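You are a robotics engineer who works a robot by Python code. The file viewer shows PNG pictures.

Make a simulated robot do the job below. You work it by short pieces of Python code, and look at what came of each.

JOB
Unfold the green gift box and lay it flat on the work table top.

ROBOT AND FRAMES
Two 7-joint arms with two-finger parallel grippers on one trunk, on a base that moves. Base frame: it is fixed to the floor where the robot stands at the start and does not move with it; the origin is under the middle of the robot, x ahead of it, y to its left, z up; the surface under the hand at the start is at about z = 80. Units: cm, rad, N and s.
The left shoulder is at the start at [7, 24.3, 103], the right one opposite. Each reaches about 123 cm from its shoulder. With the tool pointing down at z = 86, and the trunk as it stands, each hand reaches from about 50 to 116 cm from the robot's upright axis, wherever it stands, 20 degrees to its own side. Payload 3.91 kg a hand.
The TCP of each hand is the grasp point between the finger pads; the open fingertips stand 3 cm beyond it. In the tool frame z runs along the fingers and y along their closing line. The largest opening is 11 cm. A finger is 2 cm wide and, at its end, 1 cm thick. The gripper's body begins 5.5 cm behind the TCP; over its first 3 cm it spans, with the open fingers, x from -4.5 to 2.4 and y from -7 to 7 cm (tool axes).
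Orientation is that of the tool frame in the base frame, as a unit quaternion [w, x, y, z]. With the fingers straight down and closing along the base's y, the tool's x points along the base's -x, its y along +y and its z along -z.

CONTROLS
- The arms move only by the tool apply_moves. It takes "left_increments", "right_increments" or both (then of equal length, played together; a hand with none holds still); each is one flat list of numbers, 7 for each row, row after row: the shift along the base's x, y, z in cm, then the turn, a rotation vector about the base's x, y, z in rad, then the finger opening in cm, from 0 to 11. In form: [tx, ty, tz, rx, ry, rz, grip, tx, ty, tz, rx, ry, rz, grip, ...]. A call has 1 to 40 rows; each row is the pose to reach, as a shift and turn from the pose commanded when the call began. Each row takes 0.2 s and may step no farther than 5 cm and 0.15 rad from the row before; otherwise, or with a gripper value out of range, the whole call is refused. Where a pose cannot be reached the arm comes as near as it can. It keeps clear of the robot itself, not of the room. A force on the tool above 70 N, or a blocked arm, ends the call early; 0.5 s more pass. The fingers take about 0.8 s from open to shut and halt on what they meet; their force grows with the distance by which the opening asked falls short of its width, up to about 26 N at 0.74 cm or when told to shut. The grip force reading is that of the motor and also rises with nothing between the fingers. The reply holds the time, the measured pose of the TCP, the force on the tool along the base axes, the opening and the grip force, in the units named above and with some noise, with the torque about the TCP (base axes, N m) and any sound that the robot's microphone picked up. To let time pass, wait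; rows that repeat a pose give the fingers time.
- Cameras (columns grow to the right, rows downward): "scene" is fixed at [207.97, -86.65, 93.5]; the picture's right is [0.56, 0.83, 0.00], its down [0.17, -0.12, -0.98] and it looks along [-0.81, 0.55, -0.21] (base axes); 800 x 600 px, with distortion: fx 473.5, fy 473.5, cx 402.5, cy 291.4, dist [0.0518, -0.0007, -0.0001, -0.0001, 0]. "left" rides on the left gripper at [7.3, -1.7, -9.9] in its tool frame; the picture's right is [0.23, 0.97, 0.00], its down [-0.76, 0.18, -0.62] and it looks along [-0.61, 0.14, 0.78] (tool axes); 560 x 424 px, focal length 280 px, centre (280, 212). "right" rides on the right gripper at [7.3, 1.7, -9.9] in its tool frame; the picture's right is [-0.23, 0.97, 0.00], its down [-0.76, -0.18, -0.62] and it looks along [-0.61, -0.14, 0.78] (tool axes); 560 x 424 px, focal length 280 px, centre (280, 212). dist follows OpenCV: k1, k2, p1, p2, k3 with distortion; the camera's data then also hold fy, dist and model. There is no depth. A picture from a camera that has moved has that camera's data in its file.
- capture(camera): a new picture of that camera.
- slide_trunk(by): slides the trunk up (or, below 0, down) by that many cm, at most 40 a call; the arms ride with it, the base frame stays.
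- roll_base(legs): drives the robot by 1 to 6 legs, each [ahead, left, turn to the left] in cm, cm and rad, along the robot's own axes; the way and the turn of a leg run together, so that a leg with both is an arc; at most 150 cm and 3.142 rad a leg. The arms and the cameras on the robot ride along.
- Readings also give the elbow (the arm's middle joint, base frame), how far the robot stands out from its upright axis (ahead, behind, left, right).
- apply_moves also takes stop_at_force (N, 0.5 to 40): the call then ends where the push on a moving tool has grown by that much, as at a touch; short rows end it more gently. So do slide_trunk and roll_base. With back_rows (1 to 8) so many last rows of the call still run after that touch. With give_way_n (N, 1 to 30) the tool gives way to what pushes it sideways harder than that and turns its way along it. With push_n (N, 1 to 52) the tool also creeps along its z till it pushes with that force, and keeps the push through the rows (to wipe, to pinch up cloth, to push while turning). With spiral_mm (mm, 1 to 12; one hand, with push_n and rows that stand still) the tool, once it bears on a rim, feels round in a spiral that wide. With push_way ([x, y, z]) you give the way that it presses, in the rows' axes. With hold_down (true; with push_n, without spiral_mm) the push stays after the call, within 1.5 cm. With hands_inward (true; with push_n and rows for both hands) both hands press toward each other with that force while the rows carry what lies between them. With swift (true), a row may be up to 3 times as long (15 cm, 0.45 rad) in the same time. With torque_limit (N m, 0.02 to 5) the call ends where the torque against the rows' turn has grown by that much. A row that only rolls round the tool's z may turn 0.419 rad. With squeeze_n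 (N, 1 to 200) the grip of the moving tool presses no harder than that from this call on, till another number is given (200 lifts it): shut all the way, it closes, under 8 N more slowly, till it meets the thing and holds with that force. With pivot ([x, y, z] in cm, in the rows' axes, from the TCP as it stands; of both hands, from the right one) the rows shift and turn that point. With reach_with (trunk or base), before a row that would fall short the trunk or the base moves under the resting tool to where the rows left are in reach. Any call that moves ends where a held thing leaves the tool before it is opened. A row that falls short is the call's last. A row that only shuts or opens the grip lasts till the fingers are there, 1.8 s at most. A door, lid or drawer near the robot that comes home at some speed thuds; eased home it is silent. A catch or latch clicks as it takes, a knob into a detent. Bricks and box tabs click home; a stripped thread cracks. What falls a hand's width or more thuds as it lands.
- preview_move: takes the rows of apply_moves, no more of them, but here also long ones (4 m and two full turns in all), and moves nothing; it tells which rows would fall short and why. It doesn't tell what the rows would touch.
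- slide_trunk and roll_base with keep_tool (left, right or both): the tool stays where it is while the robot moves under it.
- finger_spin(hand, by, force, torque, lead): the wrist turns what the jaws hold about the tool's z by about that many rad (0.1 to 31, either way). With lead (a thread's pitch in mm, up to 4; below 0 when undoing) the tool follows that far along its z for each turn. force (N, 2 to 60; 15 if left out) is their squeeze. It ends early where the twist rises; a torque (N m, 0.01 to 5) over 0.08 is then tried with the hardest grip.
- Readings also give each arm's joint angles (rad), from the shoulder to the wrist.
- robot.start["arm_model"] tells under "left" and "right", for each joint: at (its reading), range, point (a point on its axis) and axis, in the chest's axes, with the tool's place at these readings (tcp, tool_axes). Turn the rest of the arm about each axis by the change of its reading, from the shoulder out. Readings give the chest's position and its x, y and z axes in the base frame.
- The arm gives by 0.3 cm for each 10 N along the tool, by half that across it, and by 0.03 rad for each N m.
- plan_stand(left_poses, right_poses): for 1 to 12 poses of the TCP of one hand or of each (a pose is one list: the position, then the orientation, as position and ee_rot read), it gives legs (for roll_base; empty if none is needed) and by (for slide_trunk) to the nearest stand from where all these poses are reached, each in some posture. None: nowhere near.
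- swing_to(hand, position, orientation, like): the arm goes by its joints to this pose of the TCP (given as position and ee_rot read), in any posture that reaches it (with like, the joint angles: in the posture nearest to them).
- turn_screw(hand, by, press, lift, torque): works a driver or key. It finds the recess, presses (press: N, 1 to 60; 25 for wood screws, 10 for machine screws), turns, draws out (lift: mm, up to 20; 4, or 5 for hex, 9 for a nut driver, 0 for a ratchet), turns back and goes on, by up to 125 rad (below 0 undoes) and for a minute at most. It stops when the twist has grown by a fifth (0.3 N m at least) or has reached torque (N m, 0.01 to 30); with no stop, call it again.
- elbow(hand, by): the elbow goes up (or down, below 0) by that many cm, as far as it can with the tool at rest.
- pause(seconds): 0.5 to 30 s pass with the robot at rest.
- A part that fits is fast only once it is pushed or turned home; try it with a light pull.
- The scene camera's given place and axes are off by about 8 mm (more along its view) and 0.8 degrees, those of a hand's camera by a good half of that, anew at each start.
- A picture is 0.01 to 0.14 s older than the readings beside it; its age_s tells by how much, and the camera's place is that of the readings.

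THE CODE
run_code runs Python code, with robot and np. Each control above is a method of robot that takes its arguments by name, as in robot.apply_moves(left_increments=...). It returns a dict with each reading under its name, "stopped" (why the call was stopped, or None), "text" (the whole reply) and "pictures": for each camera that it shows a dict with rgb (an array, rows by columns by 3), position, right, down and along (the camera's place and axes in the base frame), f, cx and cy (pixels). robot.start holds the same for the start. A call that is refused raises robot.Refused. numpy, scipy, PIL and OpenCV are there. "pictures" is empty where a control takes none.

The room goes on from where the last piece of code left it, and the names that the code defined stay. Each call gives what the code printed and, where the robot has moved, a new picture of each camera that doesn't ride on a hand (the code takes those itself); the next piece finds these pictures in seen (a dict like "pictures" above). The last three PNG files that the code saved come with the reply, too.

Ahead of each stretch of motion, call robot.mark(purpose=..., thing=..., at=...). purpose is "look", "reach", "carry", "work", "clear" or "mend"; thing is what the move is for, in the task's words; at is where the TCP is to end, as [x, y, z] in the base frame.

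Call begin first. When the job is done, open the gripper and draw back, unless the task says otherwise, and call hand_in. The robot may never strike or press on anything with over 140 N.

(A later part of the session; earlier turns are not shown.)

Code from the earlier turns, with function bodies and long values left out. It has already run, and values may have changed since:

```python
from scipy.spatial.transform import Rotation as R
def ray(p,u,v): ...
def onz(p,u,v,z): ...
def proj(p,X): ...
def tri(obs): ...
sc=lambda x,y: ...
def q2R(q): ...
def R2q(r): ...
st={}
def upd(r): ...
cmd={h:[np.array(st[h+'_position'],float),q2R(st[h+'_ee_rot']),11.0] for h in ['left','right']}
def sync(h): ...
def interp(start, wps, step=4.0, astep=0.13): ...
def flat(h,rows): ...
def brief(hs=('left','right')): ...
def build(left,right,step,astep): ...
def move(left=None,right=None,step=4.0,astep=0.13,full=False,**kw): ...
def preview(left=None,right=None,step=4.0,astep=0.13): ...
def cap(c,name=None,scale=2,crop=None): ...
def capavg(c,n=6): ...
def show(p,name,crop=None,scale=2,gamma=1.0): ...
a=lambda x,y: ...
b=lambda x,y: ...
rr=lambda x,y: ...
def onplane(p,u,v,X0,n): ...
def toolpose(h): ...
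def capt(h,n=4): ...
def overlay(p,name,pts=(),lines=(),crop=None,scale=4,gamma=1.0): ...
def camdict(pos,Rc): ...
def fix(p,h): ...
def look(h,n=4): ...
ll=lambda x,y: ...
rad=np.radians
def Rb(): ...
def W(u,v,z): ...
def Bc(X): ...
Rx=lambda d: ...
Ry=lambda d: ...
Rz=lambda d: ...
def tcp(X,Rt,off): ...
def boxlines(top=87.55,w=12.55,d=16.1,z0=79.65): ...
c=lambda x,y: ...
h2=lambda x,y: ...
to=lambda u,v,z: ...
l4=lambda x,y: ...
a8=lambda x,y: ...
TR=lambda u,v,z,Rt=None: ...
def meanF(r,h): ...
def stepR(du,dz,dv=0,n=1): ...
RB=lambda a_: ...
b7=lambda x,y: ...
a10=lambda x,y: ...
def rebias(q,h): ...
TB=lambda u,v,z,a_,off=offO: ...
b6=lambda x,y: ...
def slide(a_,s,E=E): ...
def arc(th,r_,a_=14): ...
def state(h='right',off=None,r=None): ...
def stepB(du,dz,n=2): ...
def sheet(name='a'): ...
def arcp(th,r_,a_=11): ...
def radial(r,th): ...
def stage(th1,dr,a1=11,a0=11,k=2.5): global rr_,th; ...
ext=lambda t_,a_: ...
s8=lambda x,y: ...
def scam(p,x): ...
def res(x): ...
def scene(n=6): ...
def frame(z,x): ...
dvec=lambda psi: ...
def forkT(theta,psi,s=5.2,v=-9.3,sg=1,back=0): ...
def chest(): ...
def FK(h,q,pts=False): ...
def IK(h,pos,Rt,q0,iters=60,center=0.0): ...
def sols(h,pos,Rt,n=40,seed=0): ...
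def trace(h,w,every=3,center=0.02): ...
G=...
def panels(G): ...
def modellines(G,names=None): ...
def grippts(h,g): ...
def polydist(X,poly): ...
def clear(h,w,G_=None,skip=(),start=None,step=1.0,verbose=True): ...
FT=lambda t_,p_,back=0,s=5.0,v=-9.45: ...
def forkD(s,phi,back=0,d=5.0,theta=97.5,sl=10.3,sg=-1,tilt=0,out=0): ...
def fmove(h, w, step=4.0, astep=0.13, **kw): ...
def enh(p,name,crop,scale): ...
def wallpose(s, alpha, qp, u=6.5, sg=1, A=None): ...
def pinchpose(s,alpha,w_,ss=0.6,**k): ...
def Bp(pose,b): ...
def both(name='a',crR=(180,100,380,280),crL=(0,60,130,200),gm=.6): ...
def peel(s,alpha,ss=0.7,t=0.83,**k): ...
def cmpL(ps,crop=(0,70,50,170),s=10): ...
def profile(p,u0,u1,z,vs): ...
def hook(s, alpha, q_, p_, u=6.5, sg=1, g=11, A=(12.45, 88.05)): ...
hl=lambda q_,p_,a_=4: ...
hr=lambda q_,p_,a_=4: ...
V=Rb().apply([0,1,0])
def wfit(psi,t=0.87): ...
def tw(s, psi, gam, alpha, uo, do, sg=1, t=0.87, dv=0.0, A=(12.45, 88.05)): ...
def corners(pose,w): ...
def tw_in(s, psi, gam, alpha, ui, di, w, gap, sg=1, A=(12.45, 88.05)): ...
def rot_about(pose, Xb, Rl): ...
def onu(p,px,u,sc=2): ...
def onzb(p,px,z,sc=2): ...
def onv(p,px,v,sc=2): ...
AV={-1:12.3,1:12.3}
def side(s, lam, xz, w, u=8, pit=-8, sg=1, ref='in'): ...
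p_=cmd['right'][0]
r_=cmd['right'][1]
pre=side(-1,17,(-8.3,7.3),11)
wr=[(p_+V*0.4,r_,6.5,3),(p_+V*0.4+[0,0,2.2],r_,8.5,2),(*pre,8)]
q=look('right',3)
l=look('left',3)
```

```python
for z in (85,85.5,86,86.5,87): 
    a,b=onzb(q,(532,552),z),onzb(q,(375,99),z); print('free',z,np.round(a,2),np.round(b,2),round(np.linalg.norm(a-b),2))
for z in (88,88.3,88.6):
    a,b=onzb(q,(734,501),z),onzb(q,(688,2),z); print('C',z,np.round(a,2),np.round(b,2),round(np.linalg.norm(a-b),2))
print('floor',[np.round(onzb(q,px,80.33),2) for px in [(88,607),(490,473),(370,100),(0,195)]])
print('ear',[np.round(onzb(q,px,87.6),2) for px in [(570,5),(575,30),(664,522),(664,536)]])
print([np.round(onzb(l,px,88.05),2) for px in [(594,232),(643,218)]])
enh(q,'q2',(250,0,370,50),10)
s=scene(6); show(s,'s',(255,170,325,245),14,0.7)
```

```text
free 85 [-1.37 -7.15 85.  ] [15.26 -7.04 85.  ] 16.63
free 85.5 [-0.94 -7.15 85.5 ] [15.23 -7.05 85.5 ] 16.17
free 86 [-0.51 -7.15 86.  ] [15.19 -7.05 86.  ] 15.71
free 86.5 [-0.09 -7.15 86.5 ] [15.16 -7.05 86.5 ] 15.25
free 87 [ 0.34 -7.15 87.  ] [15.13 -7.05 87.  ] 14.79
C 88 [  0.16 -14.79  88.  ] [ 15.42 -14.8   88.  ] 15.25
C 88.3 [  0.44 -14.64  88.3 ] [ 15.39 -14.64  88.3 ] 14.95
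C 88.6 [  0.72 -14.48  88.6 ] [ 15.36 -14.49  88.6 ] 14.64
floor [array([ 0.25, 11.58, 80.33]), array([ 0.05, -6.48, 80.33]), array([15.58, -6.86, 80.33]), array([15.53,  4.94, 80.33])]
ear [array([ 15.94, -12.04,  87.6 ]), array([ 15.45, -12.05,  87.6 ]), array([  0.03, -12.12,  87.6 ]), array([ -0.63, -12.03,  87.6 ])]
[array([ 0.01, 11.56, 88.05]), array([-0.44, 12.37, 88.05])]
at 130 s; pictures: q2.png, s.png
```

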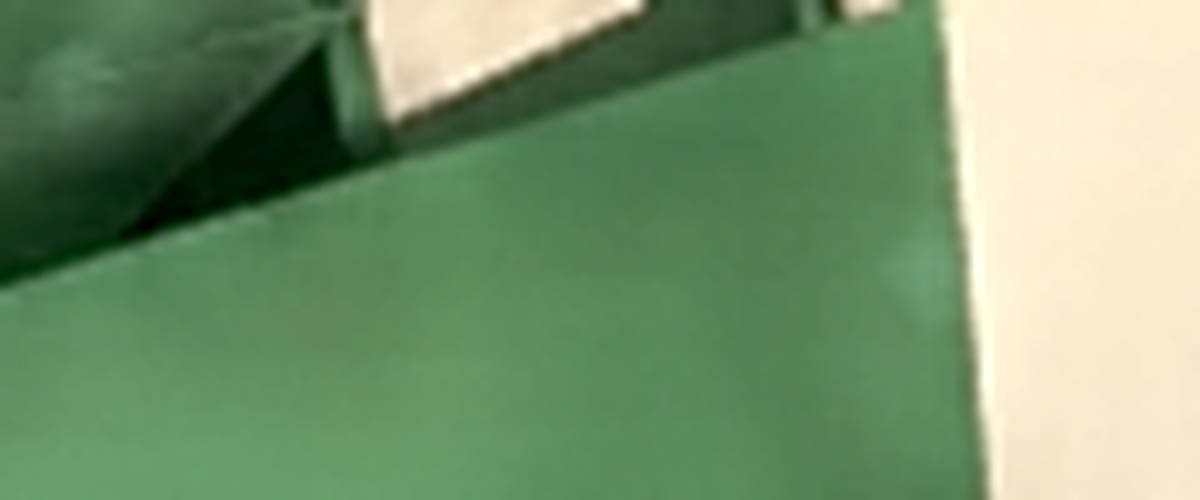

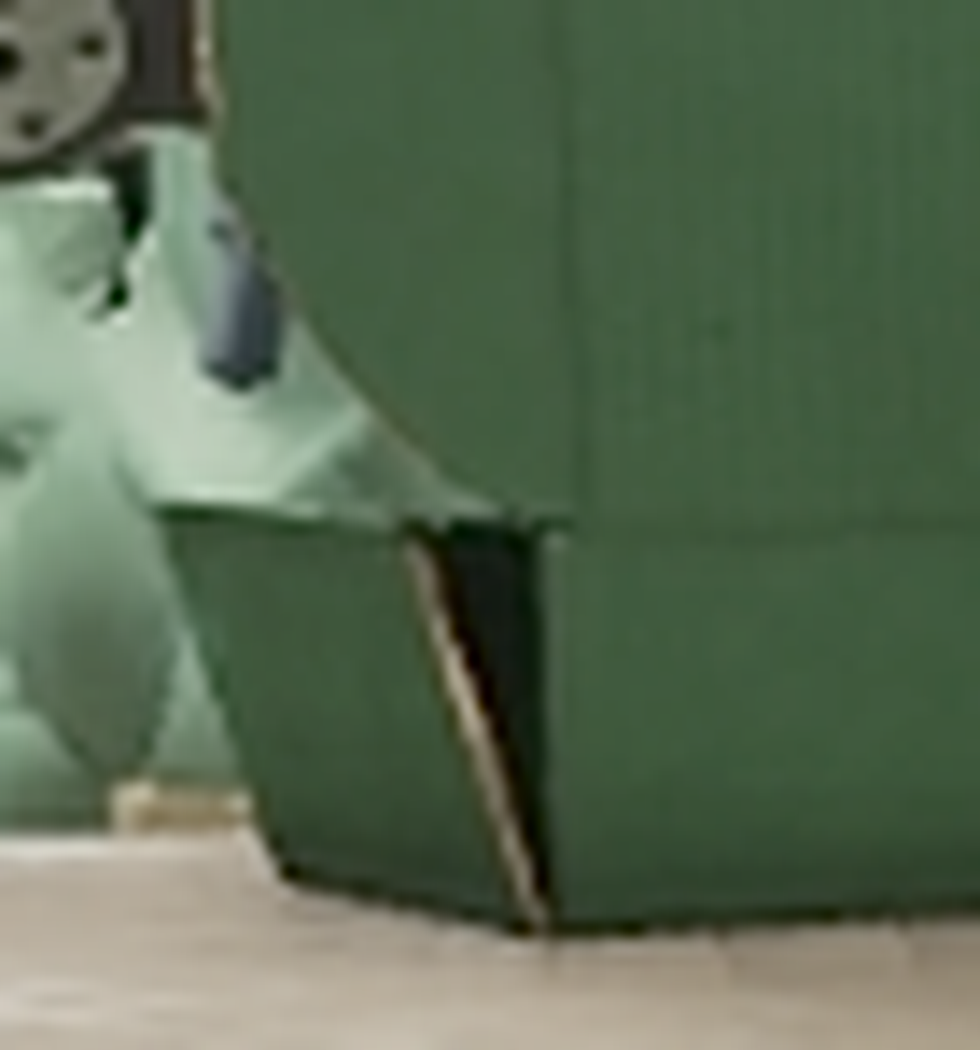

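```python
robot.mark(purpose='work',thing='right inner panel',at=list(side(-1,25,(-1.1,6.5),4.2)[0]))
wr=[(*side(-1,22,(-5.4,4.7),11,u=7.8),3),(*side(-1,23.5,(-3.3,5.6),8,u=7.8),3),(*side(-1,25,(-1.15,6.5),4.2,u=7.8),3),(None,None,4.2,2)]
preview(right=wr)
r=move(right=wr)
print(meanF(r,'right'),Rb().inv().apply(r['right_torque']))
q=look('right',3); show(q,'q',None,2,0.8)
s=scene(4); show(s,'s',(245,170,325,245),14,0.7)
```

```text
every row is in reach
t 132.6 rows 11
right pos [72.61, -35.98, 90.35] q [0.219, 0.974, 0.001, 0.064] F [1.0, 0.3, -1.1] T [0.03, 0.02, 0.03] w 4.21 ff 0.7
  >> left_mean force: [1.17, 0.84, 9.38]
  >> right_mean force: [-0.19, 0.21, -0.27]
  >> right joints allow a turn about the tool's z of: [1.92, -4.014]
[-0.2   0.21 -0.27] [0.03 0.02 0.03]
at 133 s; pictures: scene, q.png, s.png
```

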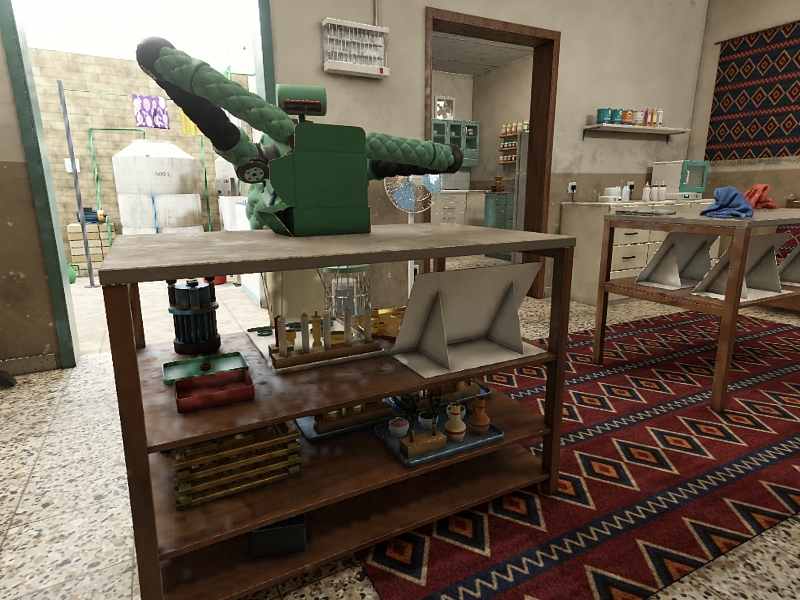

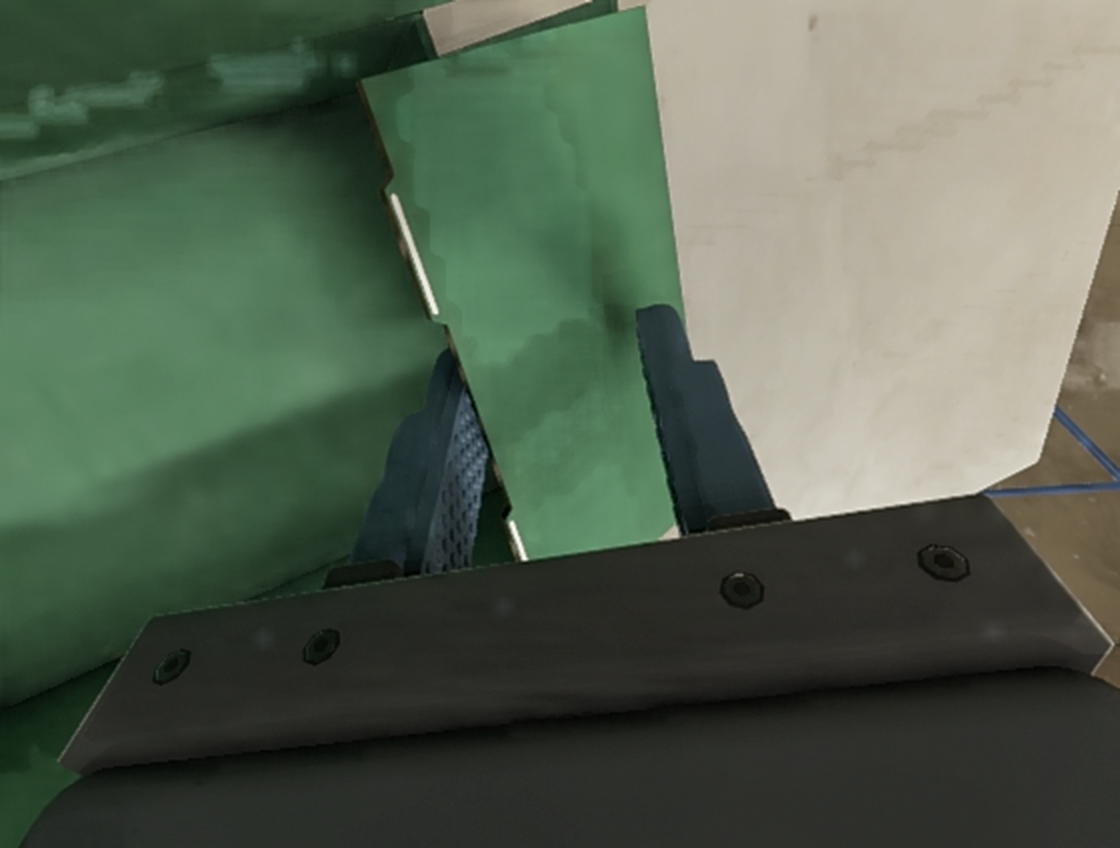

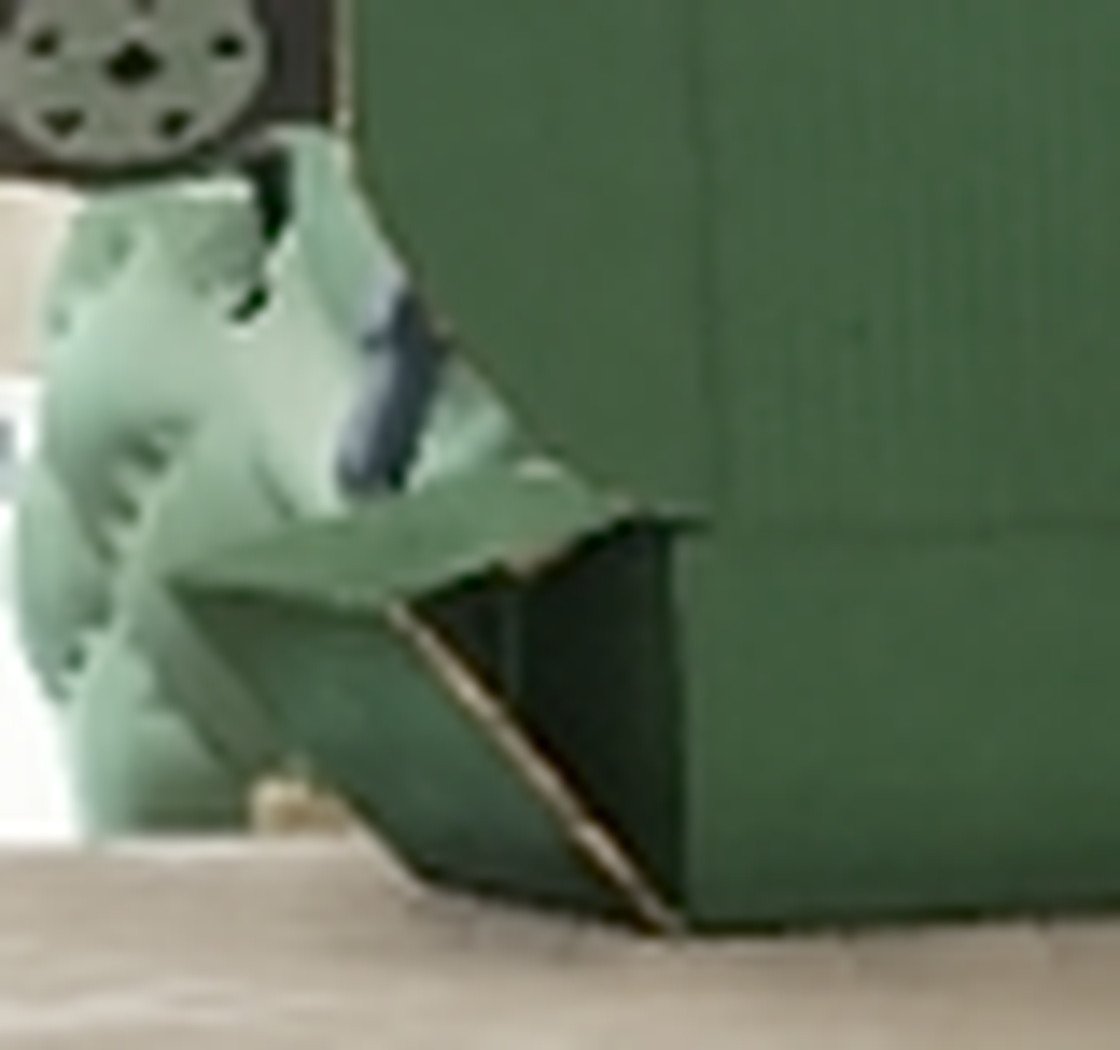

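```python
def xz(X,s=-1): return np.array([s*X[1]-AV[s],X[2]-80.2])
for u_ in (15.0,15.25,15.5): print(u_,np.round(xz(onu(q,(362,78),u_)),2),np.round(xz(onu(q,(646,6),u_)),2))
print('frontC',np.round(xz(onu(q,(679,527),0.2)),2))
for z in (85.7,86,86.3): print(z,np.round(onzb(q,(646,6),z),2),np.round(onzb(q,(679,527),z),2))
for z in (88,88.5,89): print(z,np.round(onzb(q,(362,78),z),2),np.round(onzb(q,(510,508),z),2),np.round(onzb(q,(447,325),z),2))
sc=lambda x,y:((x/14+245)*2,(y/14+170)*2)
print([np.round(xz(onu(s,sc(*px),u_)),2) for px,u_ in [((672,925),15.8),((392,608),15.8),((625,497),15.25),((385,590),15.25)]])
print(np.round([xz(c_) for c_ in corners((np.array(st['right_position']),q2R(st['right_ee_rot'])),4.21)],2))
```

```text
15.0 [-1.67  8.08] [4.16 8.8 ]
15.25 [-1.32  5.37] [5.73 6.24]
15.5 [-0.97  2.66] [7.31 3.69]
frontC [3.7  7.41]
85.7 [ 15.32 -18.49  85.7 ] [ -1.72 -16.98  85.7 ]
86 [ 15.29 -18.31  86.  ] [ -1.42 -16.83  86.  ]
86.3 [ 15.26 -18.12  86.3 ] [ -1.12 -16.67  86.3 ]
88 [ 15.03 -10.67  88.  ] [  4.27 -10.58  88.  ] [  9.91 -10.63  88.  ]
88.5 [ 14.98 -10.61  88.5 ] [  4.63 -10.52  88.5 ] [ 10.06 -10.57  88.5 ]
89 [ 14.93 -10.54  89.  ] [  4.99 -10.46  89.  ] [ 10.21 -10.5   89.  ]
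[array([0.54, 0.27]), array([5.74, 6.7 ]), array([0.76, 8.69]), array([5.67, 7.02])]
[[-1.11  6.44]
 [-1.22  6.69]
 [ 2.69  8.24]
 [ 2.59  8.48]]
at 133 s; pictures: none, as the robot has not moved
```

```python
def chain(phi,q1,beta):
    B=7.73*np.array([np.sin(rad(phi)),np.cos(rad(phi))]); C=B+0.6*np.array([np.sin(rad(phi-q1)),np.cos(rad(phi-q1))])
    return B,C,C+7.45*np.array([-np.sin(rad(beta)),-np.cos(rad(beta))])
def forkS(s,phi,q1,beta,a,o,dw=0,**kw):
    B,C,F=chain(phi,q1,beta); lam=180-beta-a
    Ti=F+0.135*np.array([np.cos(rad(beta)),-np.sin(rad(beta))])+o*np.array([np.sin(rad(lam)),-np.cos(rad(lam))])
    return side(s,lam,Ti,o*np.tan(rad(a))+0.27/np.cos(rad(a))+dw,**kw)
S=np.array([(40,-20,104,51,1.55),(35,-25,120,40,1.6),(27,-28,140,30,1.7),(18,-28,165,20,1.8),(12,-28,190,12,1.9),(12,-28,212,9,2.0)],float)
def pathS(s,S,ns,**kw):
    out=[]
    for a_,b_,n in zip(S[:-1],S[1:],ns):
        for i in range(1,n+1): out.append((*forkS(s,*(a_+(b_-a_)*i/n),**kw),1))
    return out
f0=forkS(-1,*S[0],u=7.8); print(np.round([xz(c_) for c_ in corners(f0[:2],f0[2])],2),f0[2])
wr=[(*side(-1,25,(-1.1,6.5),2.3,u=7.8),2)]+pathS(-1,S,[3,3,3,3,4],u=7.8)
print([round(w_[2],2) for w_ in wr])
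G.update(outR=78,s1R=-28,s2R=8)
clear('right',wr,skip=('innerR','stripR','outR','earFR','earBR'))
preview(right=wr+pathS(-1,np.array([S[-1],(12,-34,241,8,2.0)]),[4],u=7.8))
```

```text
[[-1.06  6.36]
 [-1.18  6.61]
 [ 1.06  7.35]
 [ 0.95  7.6 ]] 2.343124839477082
[2.3, np.float64(2.1), np.float64(1.88), np.float64(1.7), np.float64(1.55), np.float64(1.42), np.float64(1.29), np.float64(1.17), np.float64(1.06), np.float64(0.94), np.float64(0.86), np.float64(0.77), np.float64(0.68), np.float64(0.66), np.float64(0.64), np.float64(0.61), np.float64(0.59)]
right {}
every row is in reach
at 133 s; pictures: scene
```

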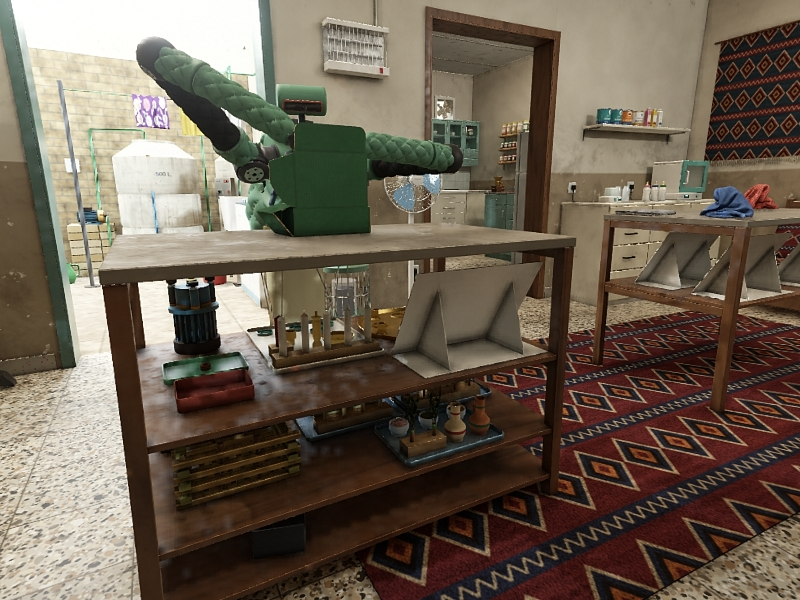

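```python
def pathS(s,S,ns,w0,**kw):
    out=[]; wl_=w0
    for a_,b_,n in zip(S[:-1],S[1:],ns):
        for i in range(1,n+1):
            p,Rt,w=forkS(s,*(a_+(b_-a_)*i/n),**kw)
            if abs(w-wl_)>0.17: wl_=wl_+np.sign(w-wl_)*max(0.32,abs(w-wl_))
            out.append((p,Rt,round(float(wl_),2),1))
    return out
pa=pathS(-1,S,[3,3,3,3,4],2.2,u=7.8); print([w_[2] for w_ in pa])
r=fmove('right',[(*side(-1,25,(-1.08,6.5),2.2,u=7.8),2)]+pa[:6])
print(meanF(r,'right'),Rb().inv().apply(r['right_torque']))
q=look('right',3); show(q,'q',None,2,0.8)
s=scene(4); show(s,'s',(245,170,325,245),14,0.7)
```

```text
[2.2, 1.88, 1.56, 1.56, 1.56, 1.24, 1.24, 0.92, 0.92, 0.92, 0.92, 0.6, 0.6, 0.6, 0.6, 0.6]
t 134.8 rows 8
right pos [72.46, -36.05, 94.53] q [0.093, 0.993, -0.007, 0.07] F [-0.3, -1.0, 1.0] T [-0.21, 0.03, 0.07] w 1.41 ff 7.9
  >> right joints allow a turn about the tool's z of: [2.094, -3.84]
[-0.27 -1.01  1.  ] [-0.21  0.02  0.07]
Traceback (most recent call last):
  File "code97", line 13, in <module>
    s=scene(4); show(s,'s',(245,170,325,245),14,0.7)
  File "code43", line 12, in scene
    def scene(n=6): return scam(capavg('scene',n),SX)
                           ~~~~^^^^^^^^^^^^^^^^^^^^^^
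  File "code43", line 6, in scam
    q=dict(p); Rr_=R.from_rotvec(x[3:6]); q['position']=np.array(S['position'])+x[:3]
                                                                 ~^^^^^^^^^^^^
IndexError: only integers, slices (`:`), ellipsis (`...`), numpy.newaxis (`None`) and integer or boolean arrays are valid indices
at 135 s; pictures: scene, q.png
```

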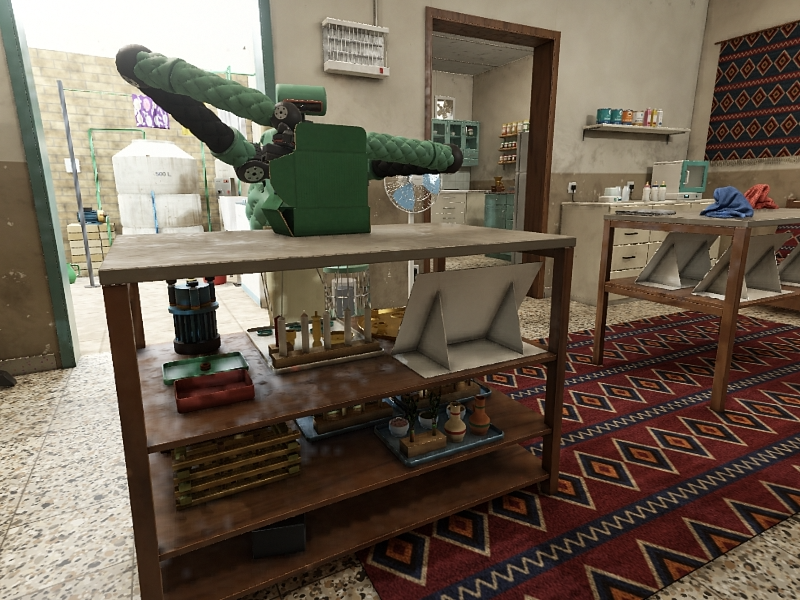

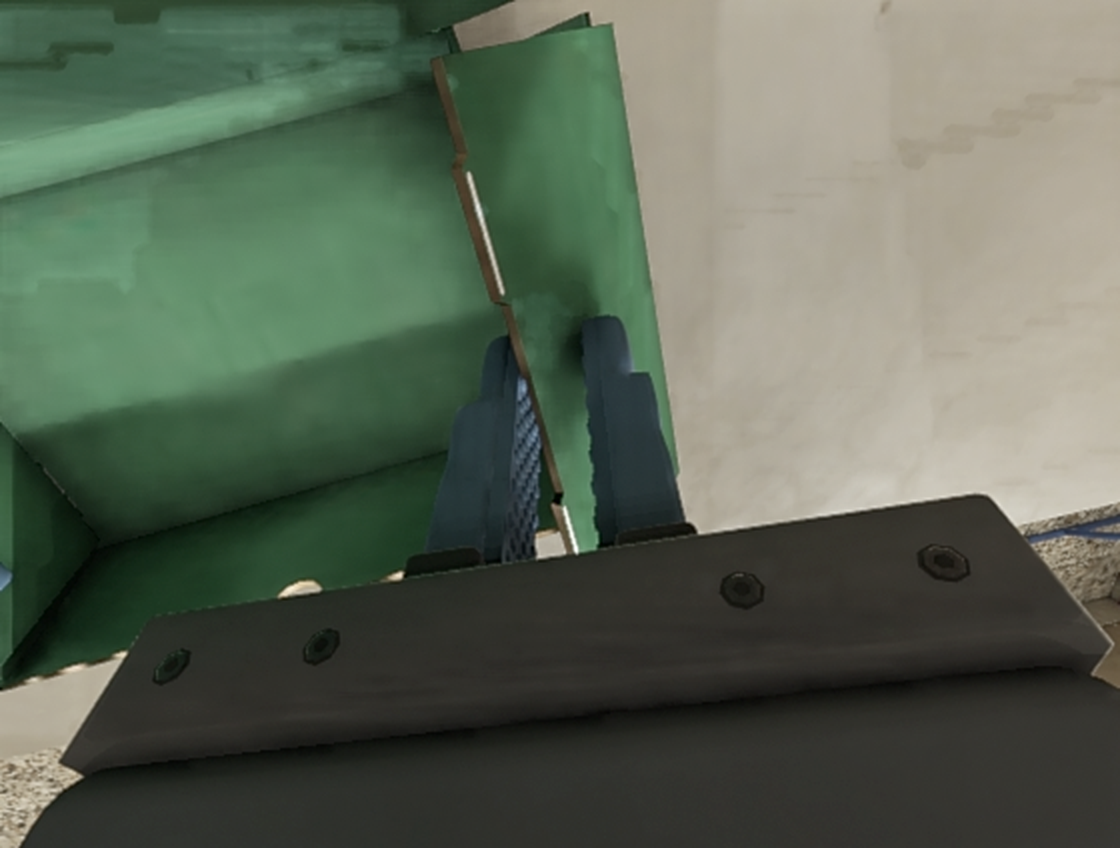

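```python
SS=S.copy(); S=robot.start['pictures']['scene']
s=scene(6); show(s,'s',(245,170,325,245),14,0.7)
q=look('right',6); enh(q,'q2',(200,0,330,60),9)
print(np.round(xz(Bc(q['position'])),2),Bc(q['position']))
def dirpx(p,px,sc=2):
    o,d=ray(p,px[0]/sc-.5,px[1]/sc-.5); d=Rb().inv().apply(d); return d
for px in [(588,14),(611,25),(443,57),(432,60),(678,470)]:
    d=dirpx(q,px); print(px,round(np.degrees(np.arctan2(-d[1],-d[2])),2))
```

```text
[-0.49 25.46] [ 13.76 -11.81 105.66]
(588, 14) 12.28
(611, 25) 14.0
(443, 57) -0.36
(432, 60) -1.32
(678, 470) 13.98
at 135 s; pictures: s.png, q2.png
```

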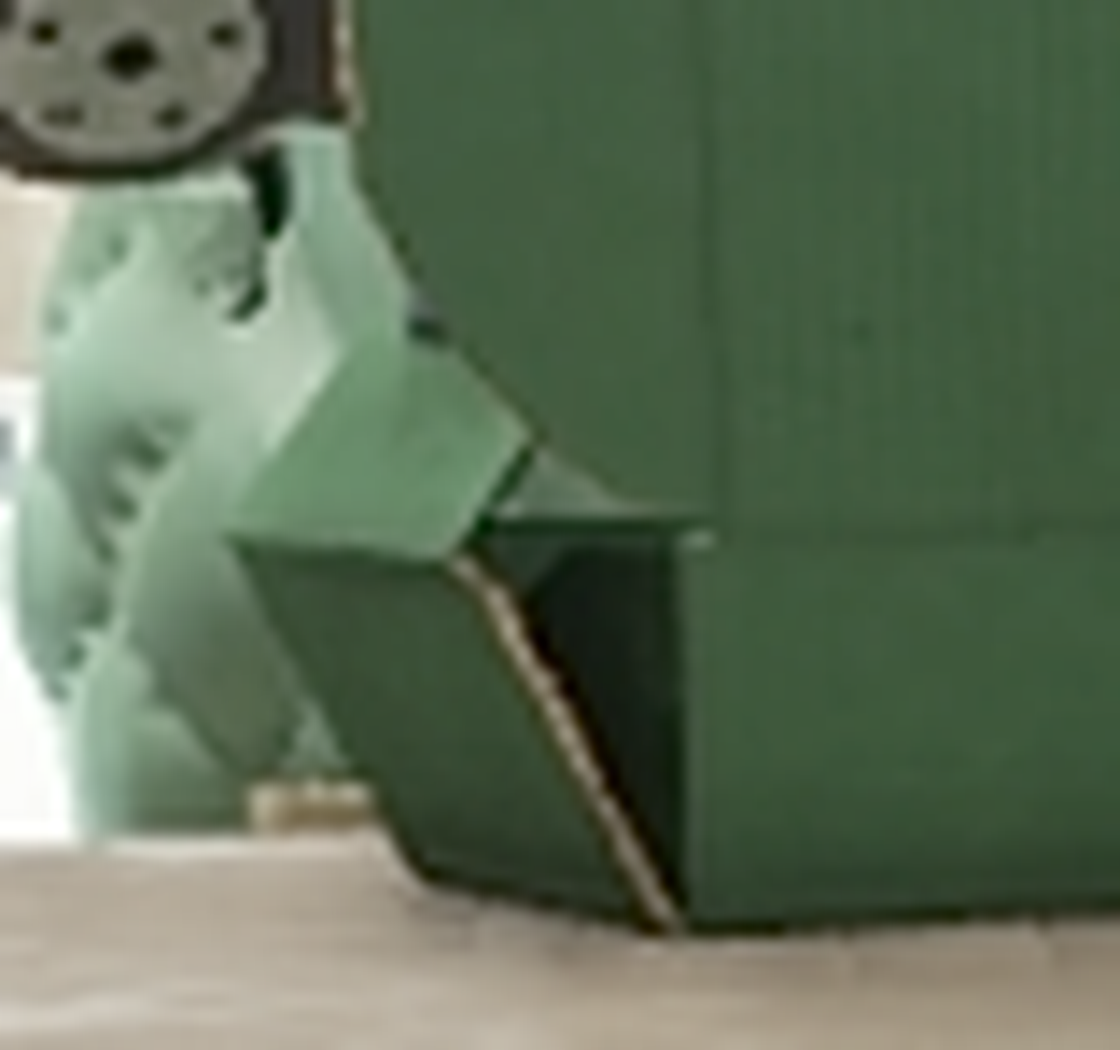

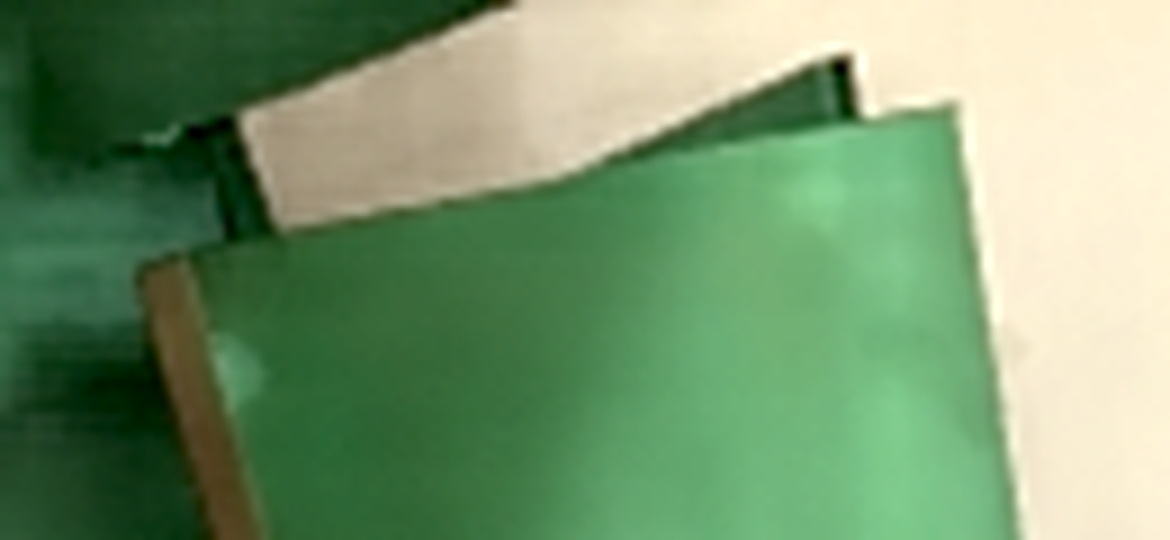

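```python
r=fmove('right',pa[6:]+[(None,None,pa[-1][2],2)])
print(meanF(r,'right'),Rb().inv().apply(r['right_torque']))
q=look('right',6); show(q,'q',None,2,0.8)
s=scene(6); show(s,'s',(235,160,325,245),13,0.7)
```

```text
t 137.3 rows 12
right pos [72.15, -43.35, 95.39] q [-0.346, 0.935, -0.038, 0.071] F [1.5, -1.1, 0.7] T [-0.09, -0.1, -0.03] w 0.7 ff 3.2
  >> left_mean force: [1.02, 0.95, 9.48]
  >> right_mean force: [-0.4, -1.46, 1.72]
  >> right joints allow a turn about the tool's z of: [3.491, -3.316]
[-0.36 -1.47  1.72] [-0.09 -0.1  -0.03]
at 137 s; pictures: scene, q.png, s.png
```

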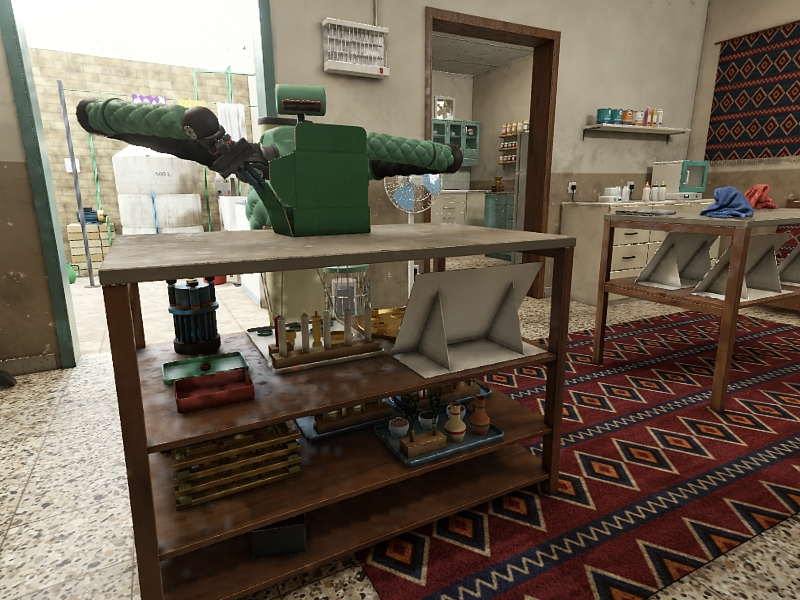

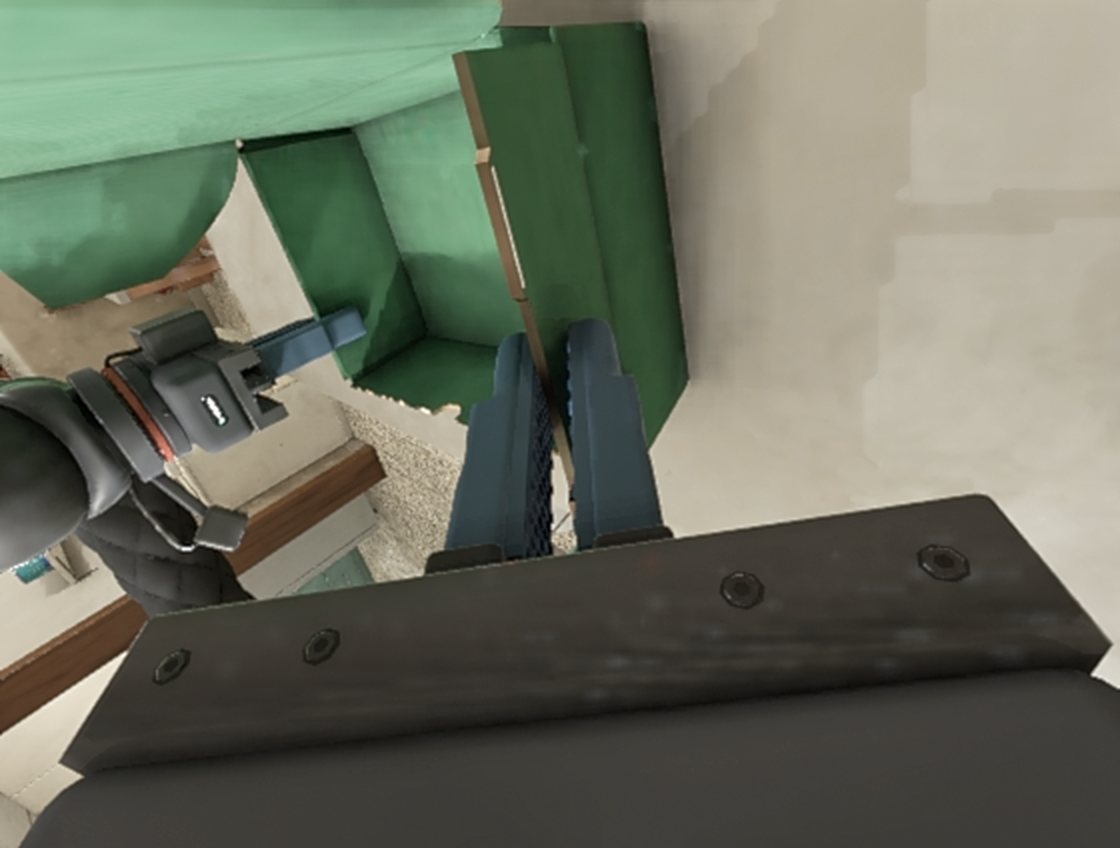

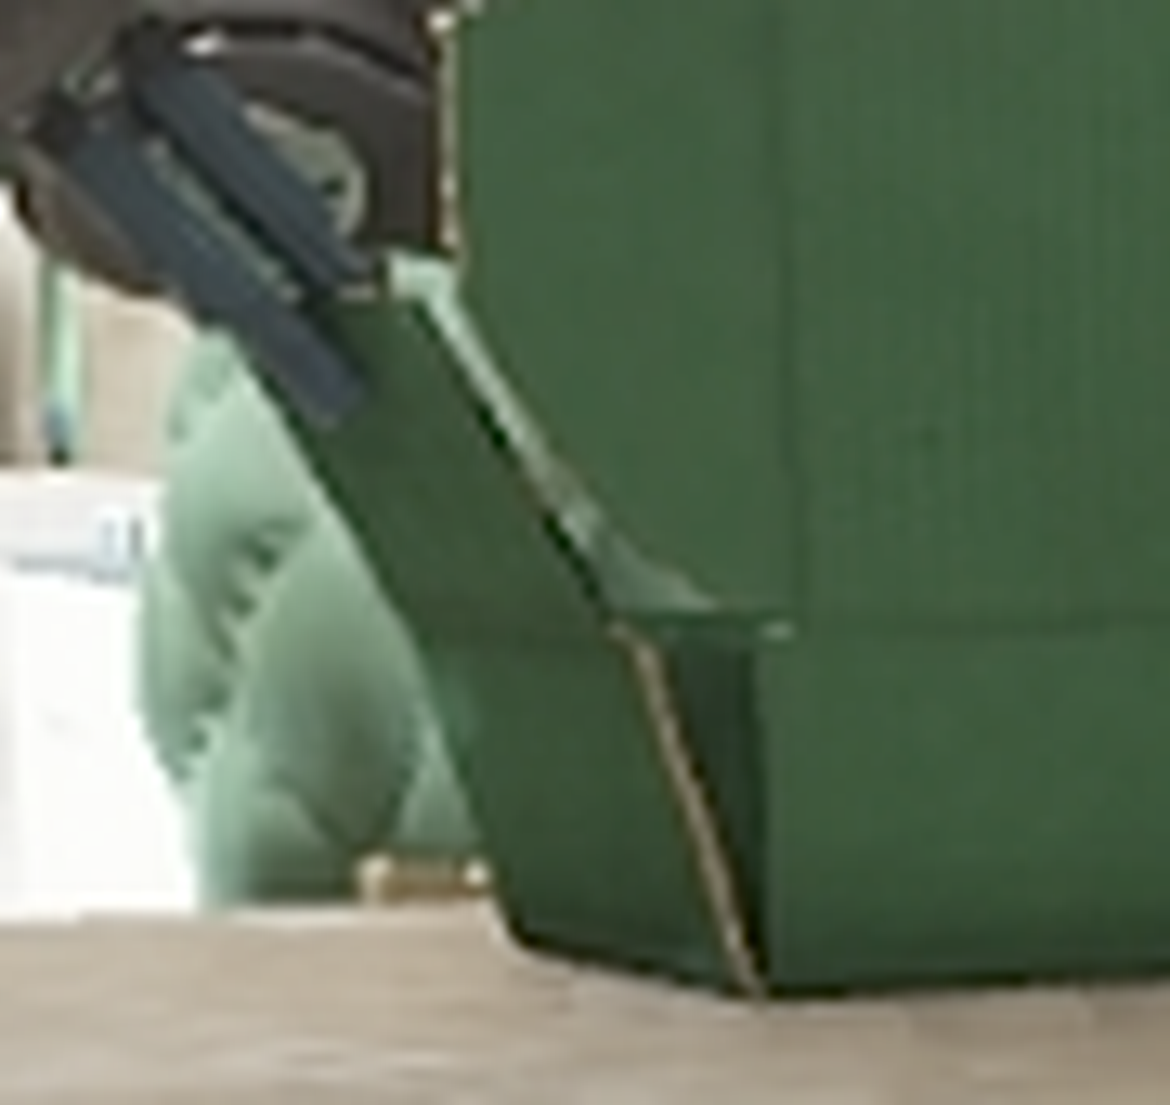

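```python
q=look('right',10)
show(q,'q2',(255,5,305,45),24,0.55)
show(q,'q3',(270,90,330,170),12,0.55)
print(np.round(xz(Bc(q['position'])),2),Bc(q['position']))
for px in [(553,27),(550,43),(467,52),(644,22),(600,255),(688,378)]:
    d=dirpx(q,px); print(px,round(np.degrees(np.arctan2(-d[1],-d[2])),2))
s=scene(12); show(s,'s',(262,180,302,240),20,0.6)
```

```text
[15.44 22.38] [ 13.64 -27.74 102.58]
(553, 27) -42.1
(550, 43) -42.61
(467, 52) -49.63
(644, 22) -34.66
(600, 255) -41.79
(688, 378) -34.71
at 137 s; pictures: q2.png, q3.png, s.png
```

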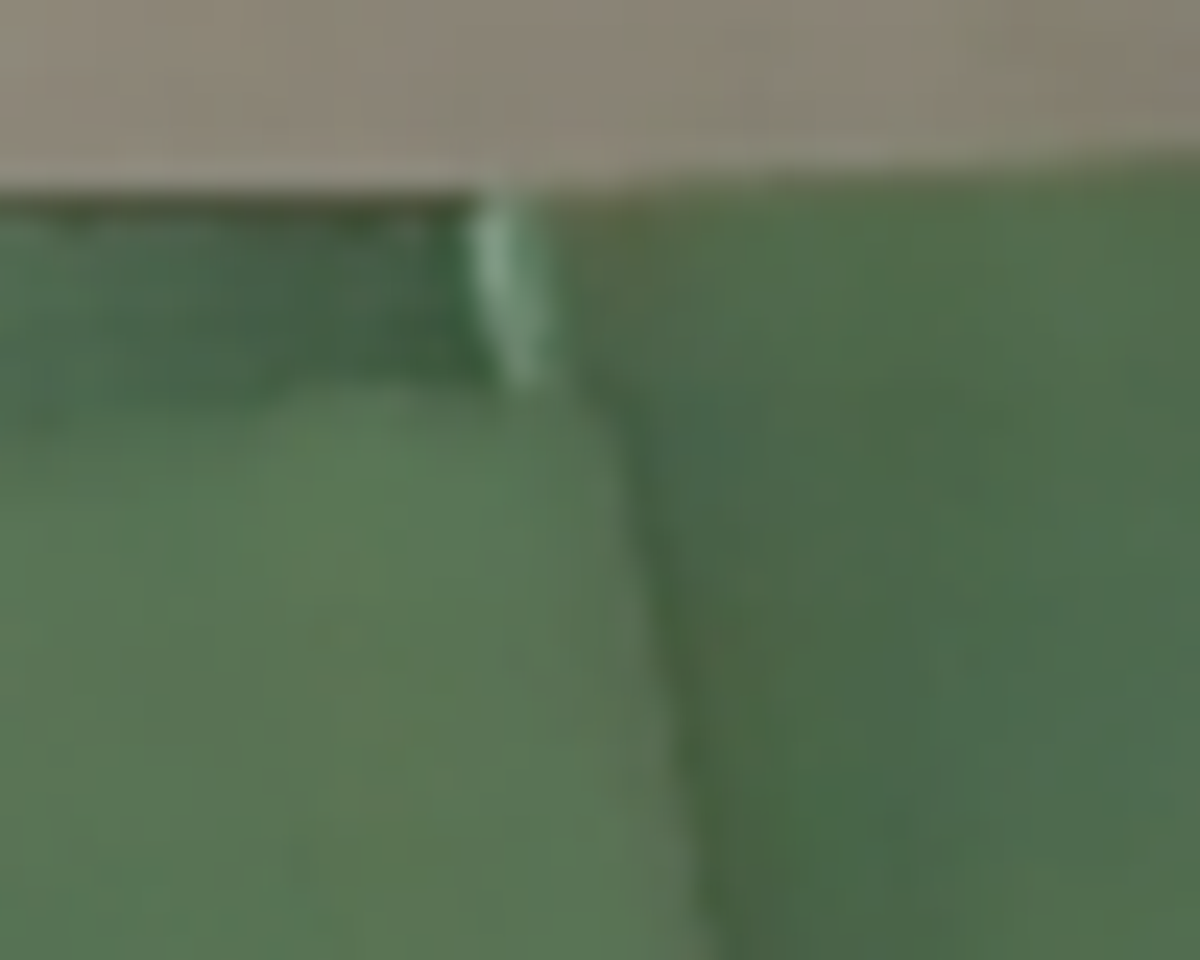

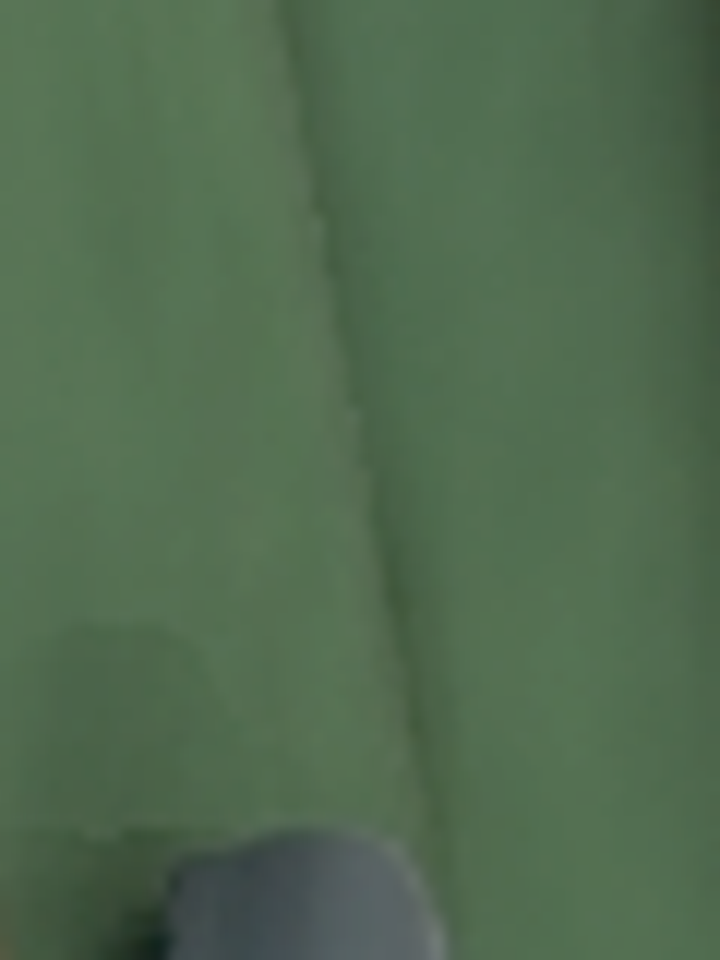

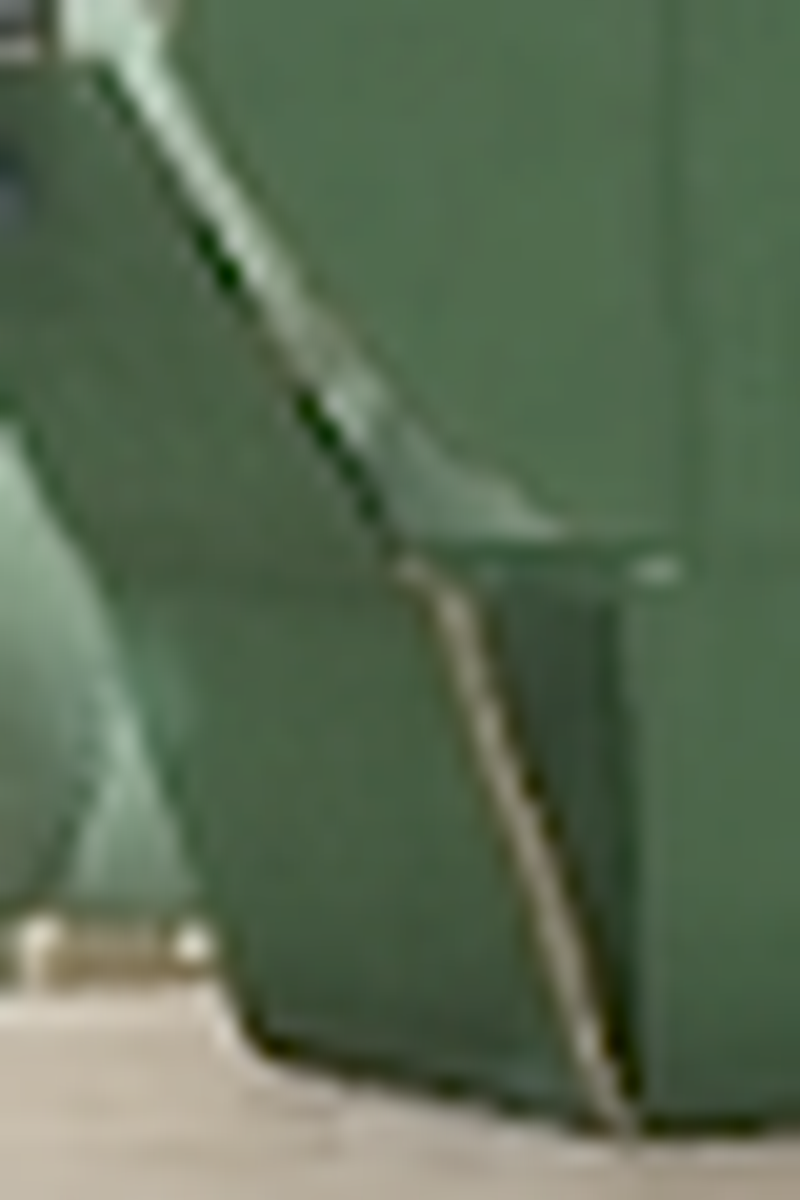

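```python
def forkT(s,phi,q1,beta,a,o,w,pull=0,**kw):
    p,Rt,_=forkS(s,phi,q1,beta,a,o,**kw)
    e=Rb().apply([0,-s*np.sin(rad(beta)),-np.cos(rad(beta))])
    return (p+e*pull,Rt,w)
A_=np.array([12,-28,212,9,2.0,0]); B_=np.array([5,-36,237,11,2.0,0.3])
wr=[]
for i in range(1,6):
    f=i/5; x=A_+(B_-A_)*f; wr.append((*forkT(-1,*x[:5],0.6,pull=0.3*min(1,2.5*f),u=7.8),1))
preview(right=wr)
r=fmove('right',wr+[(None,None,0.6,3)])
print(meanF(r,'right'),Rb().inv().apply(r['right_torque']))
q=look('right',8); show(q,'q',None,2,0.7)
s=scene(12); show(s,'s',(250,180,302,240),20,0.6)
```

```text
every row is in reach
t 139.8 rows 8
right pos [72.4, -44.97, 92.82] q [-0.554, 0.828, -0.051, 0.065] F [1.2, -0.2, 0.1] T [-0.06, -0.1, -0.04] w 0.7 ff 3.0
  >> left_mean force: [0.13, 0.77, 9.01]
  >> right_mean force: [-0.19, -0.96, -0.15]
  >> right joints allow a turn about the tool's z of: [3.84, -2.967]
[-0.17 -0.96 -0.15] [-0.06 -0.1  -0.04]
at 140 s; pictures: scene, q.png, s.png
```

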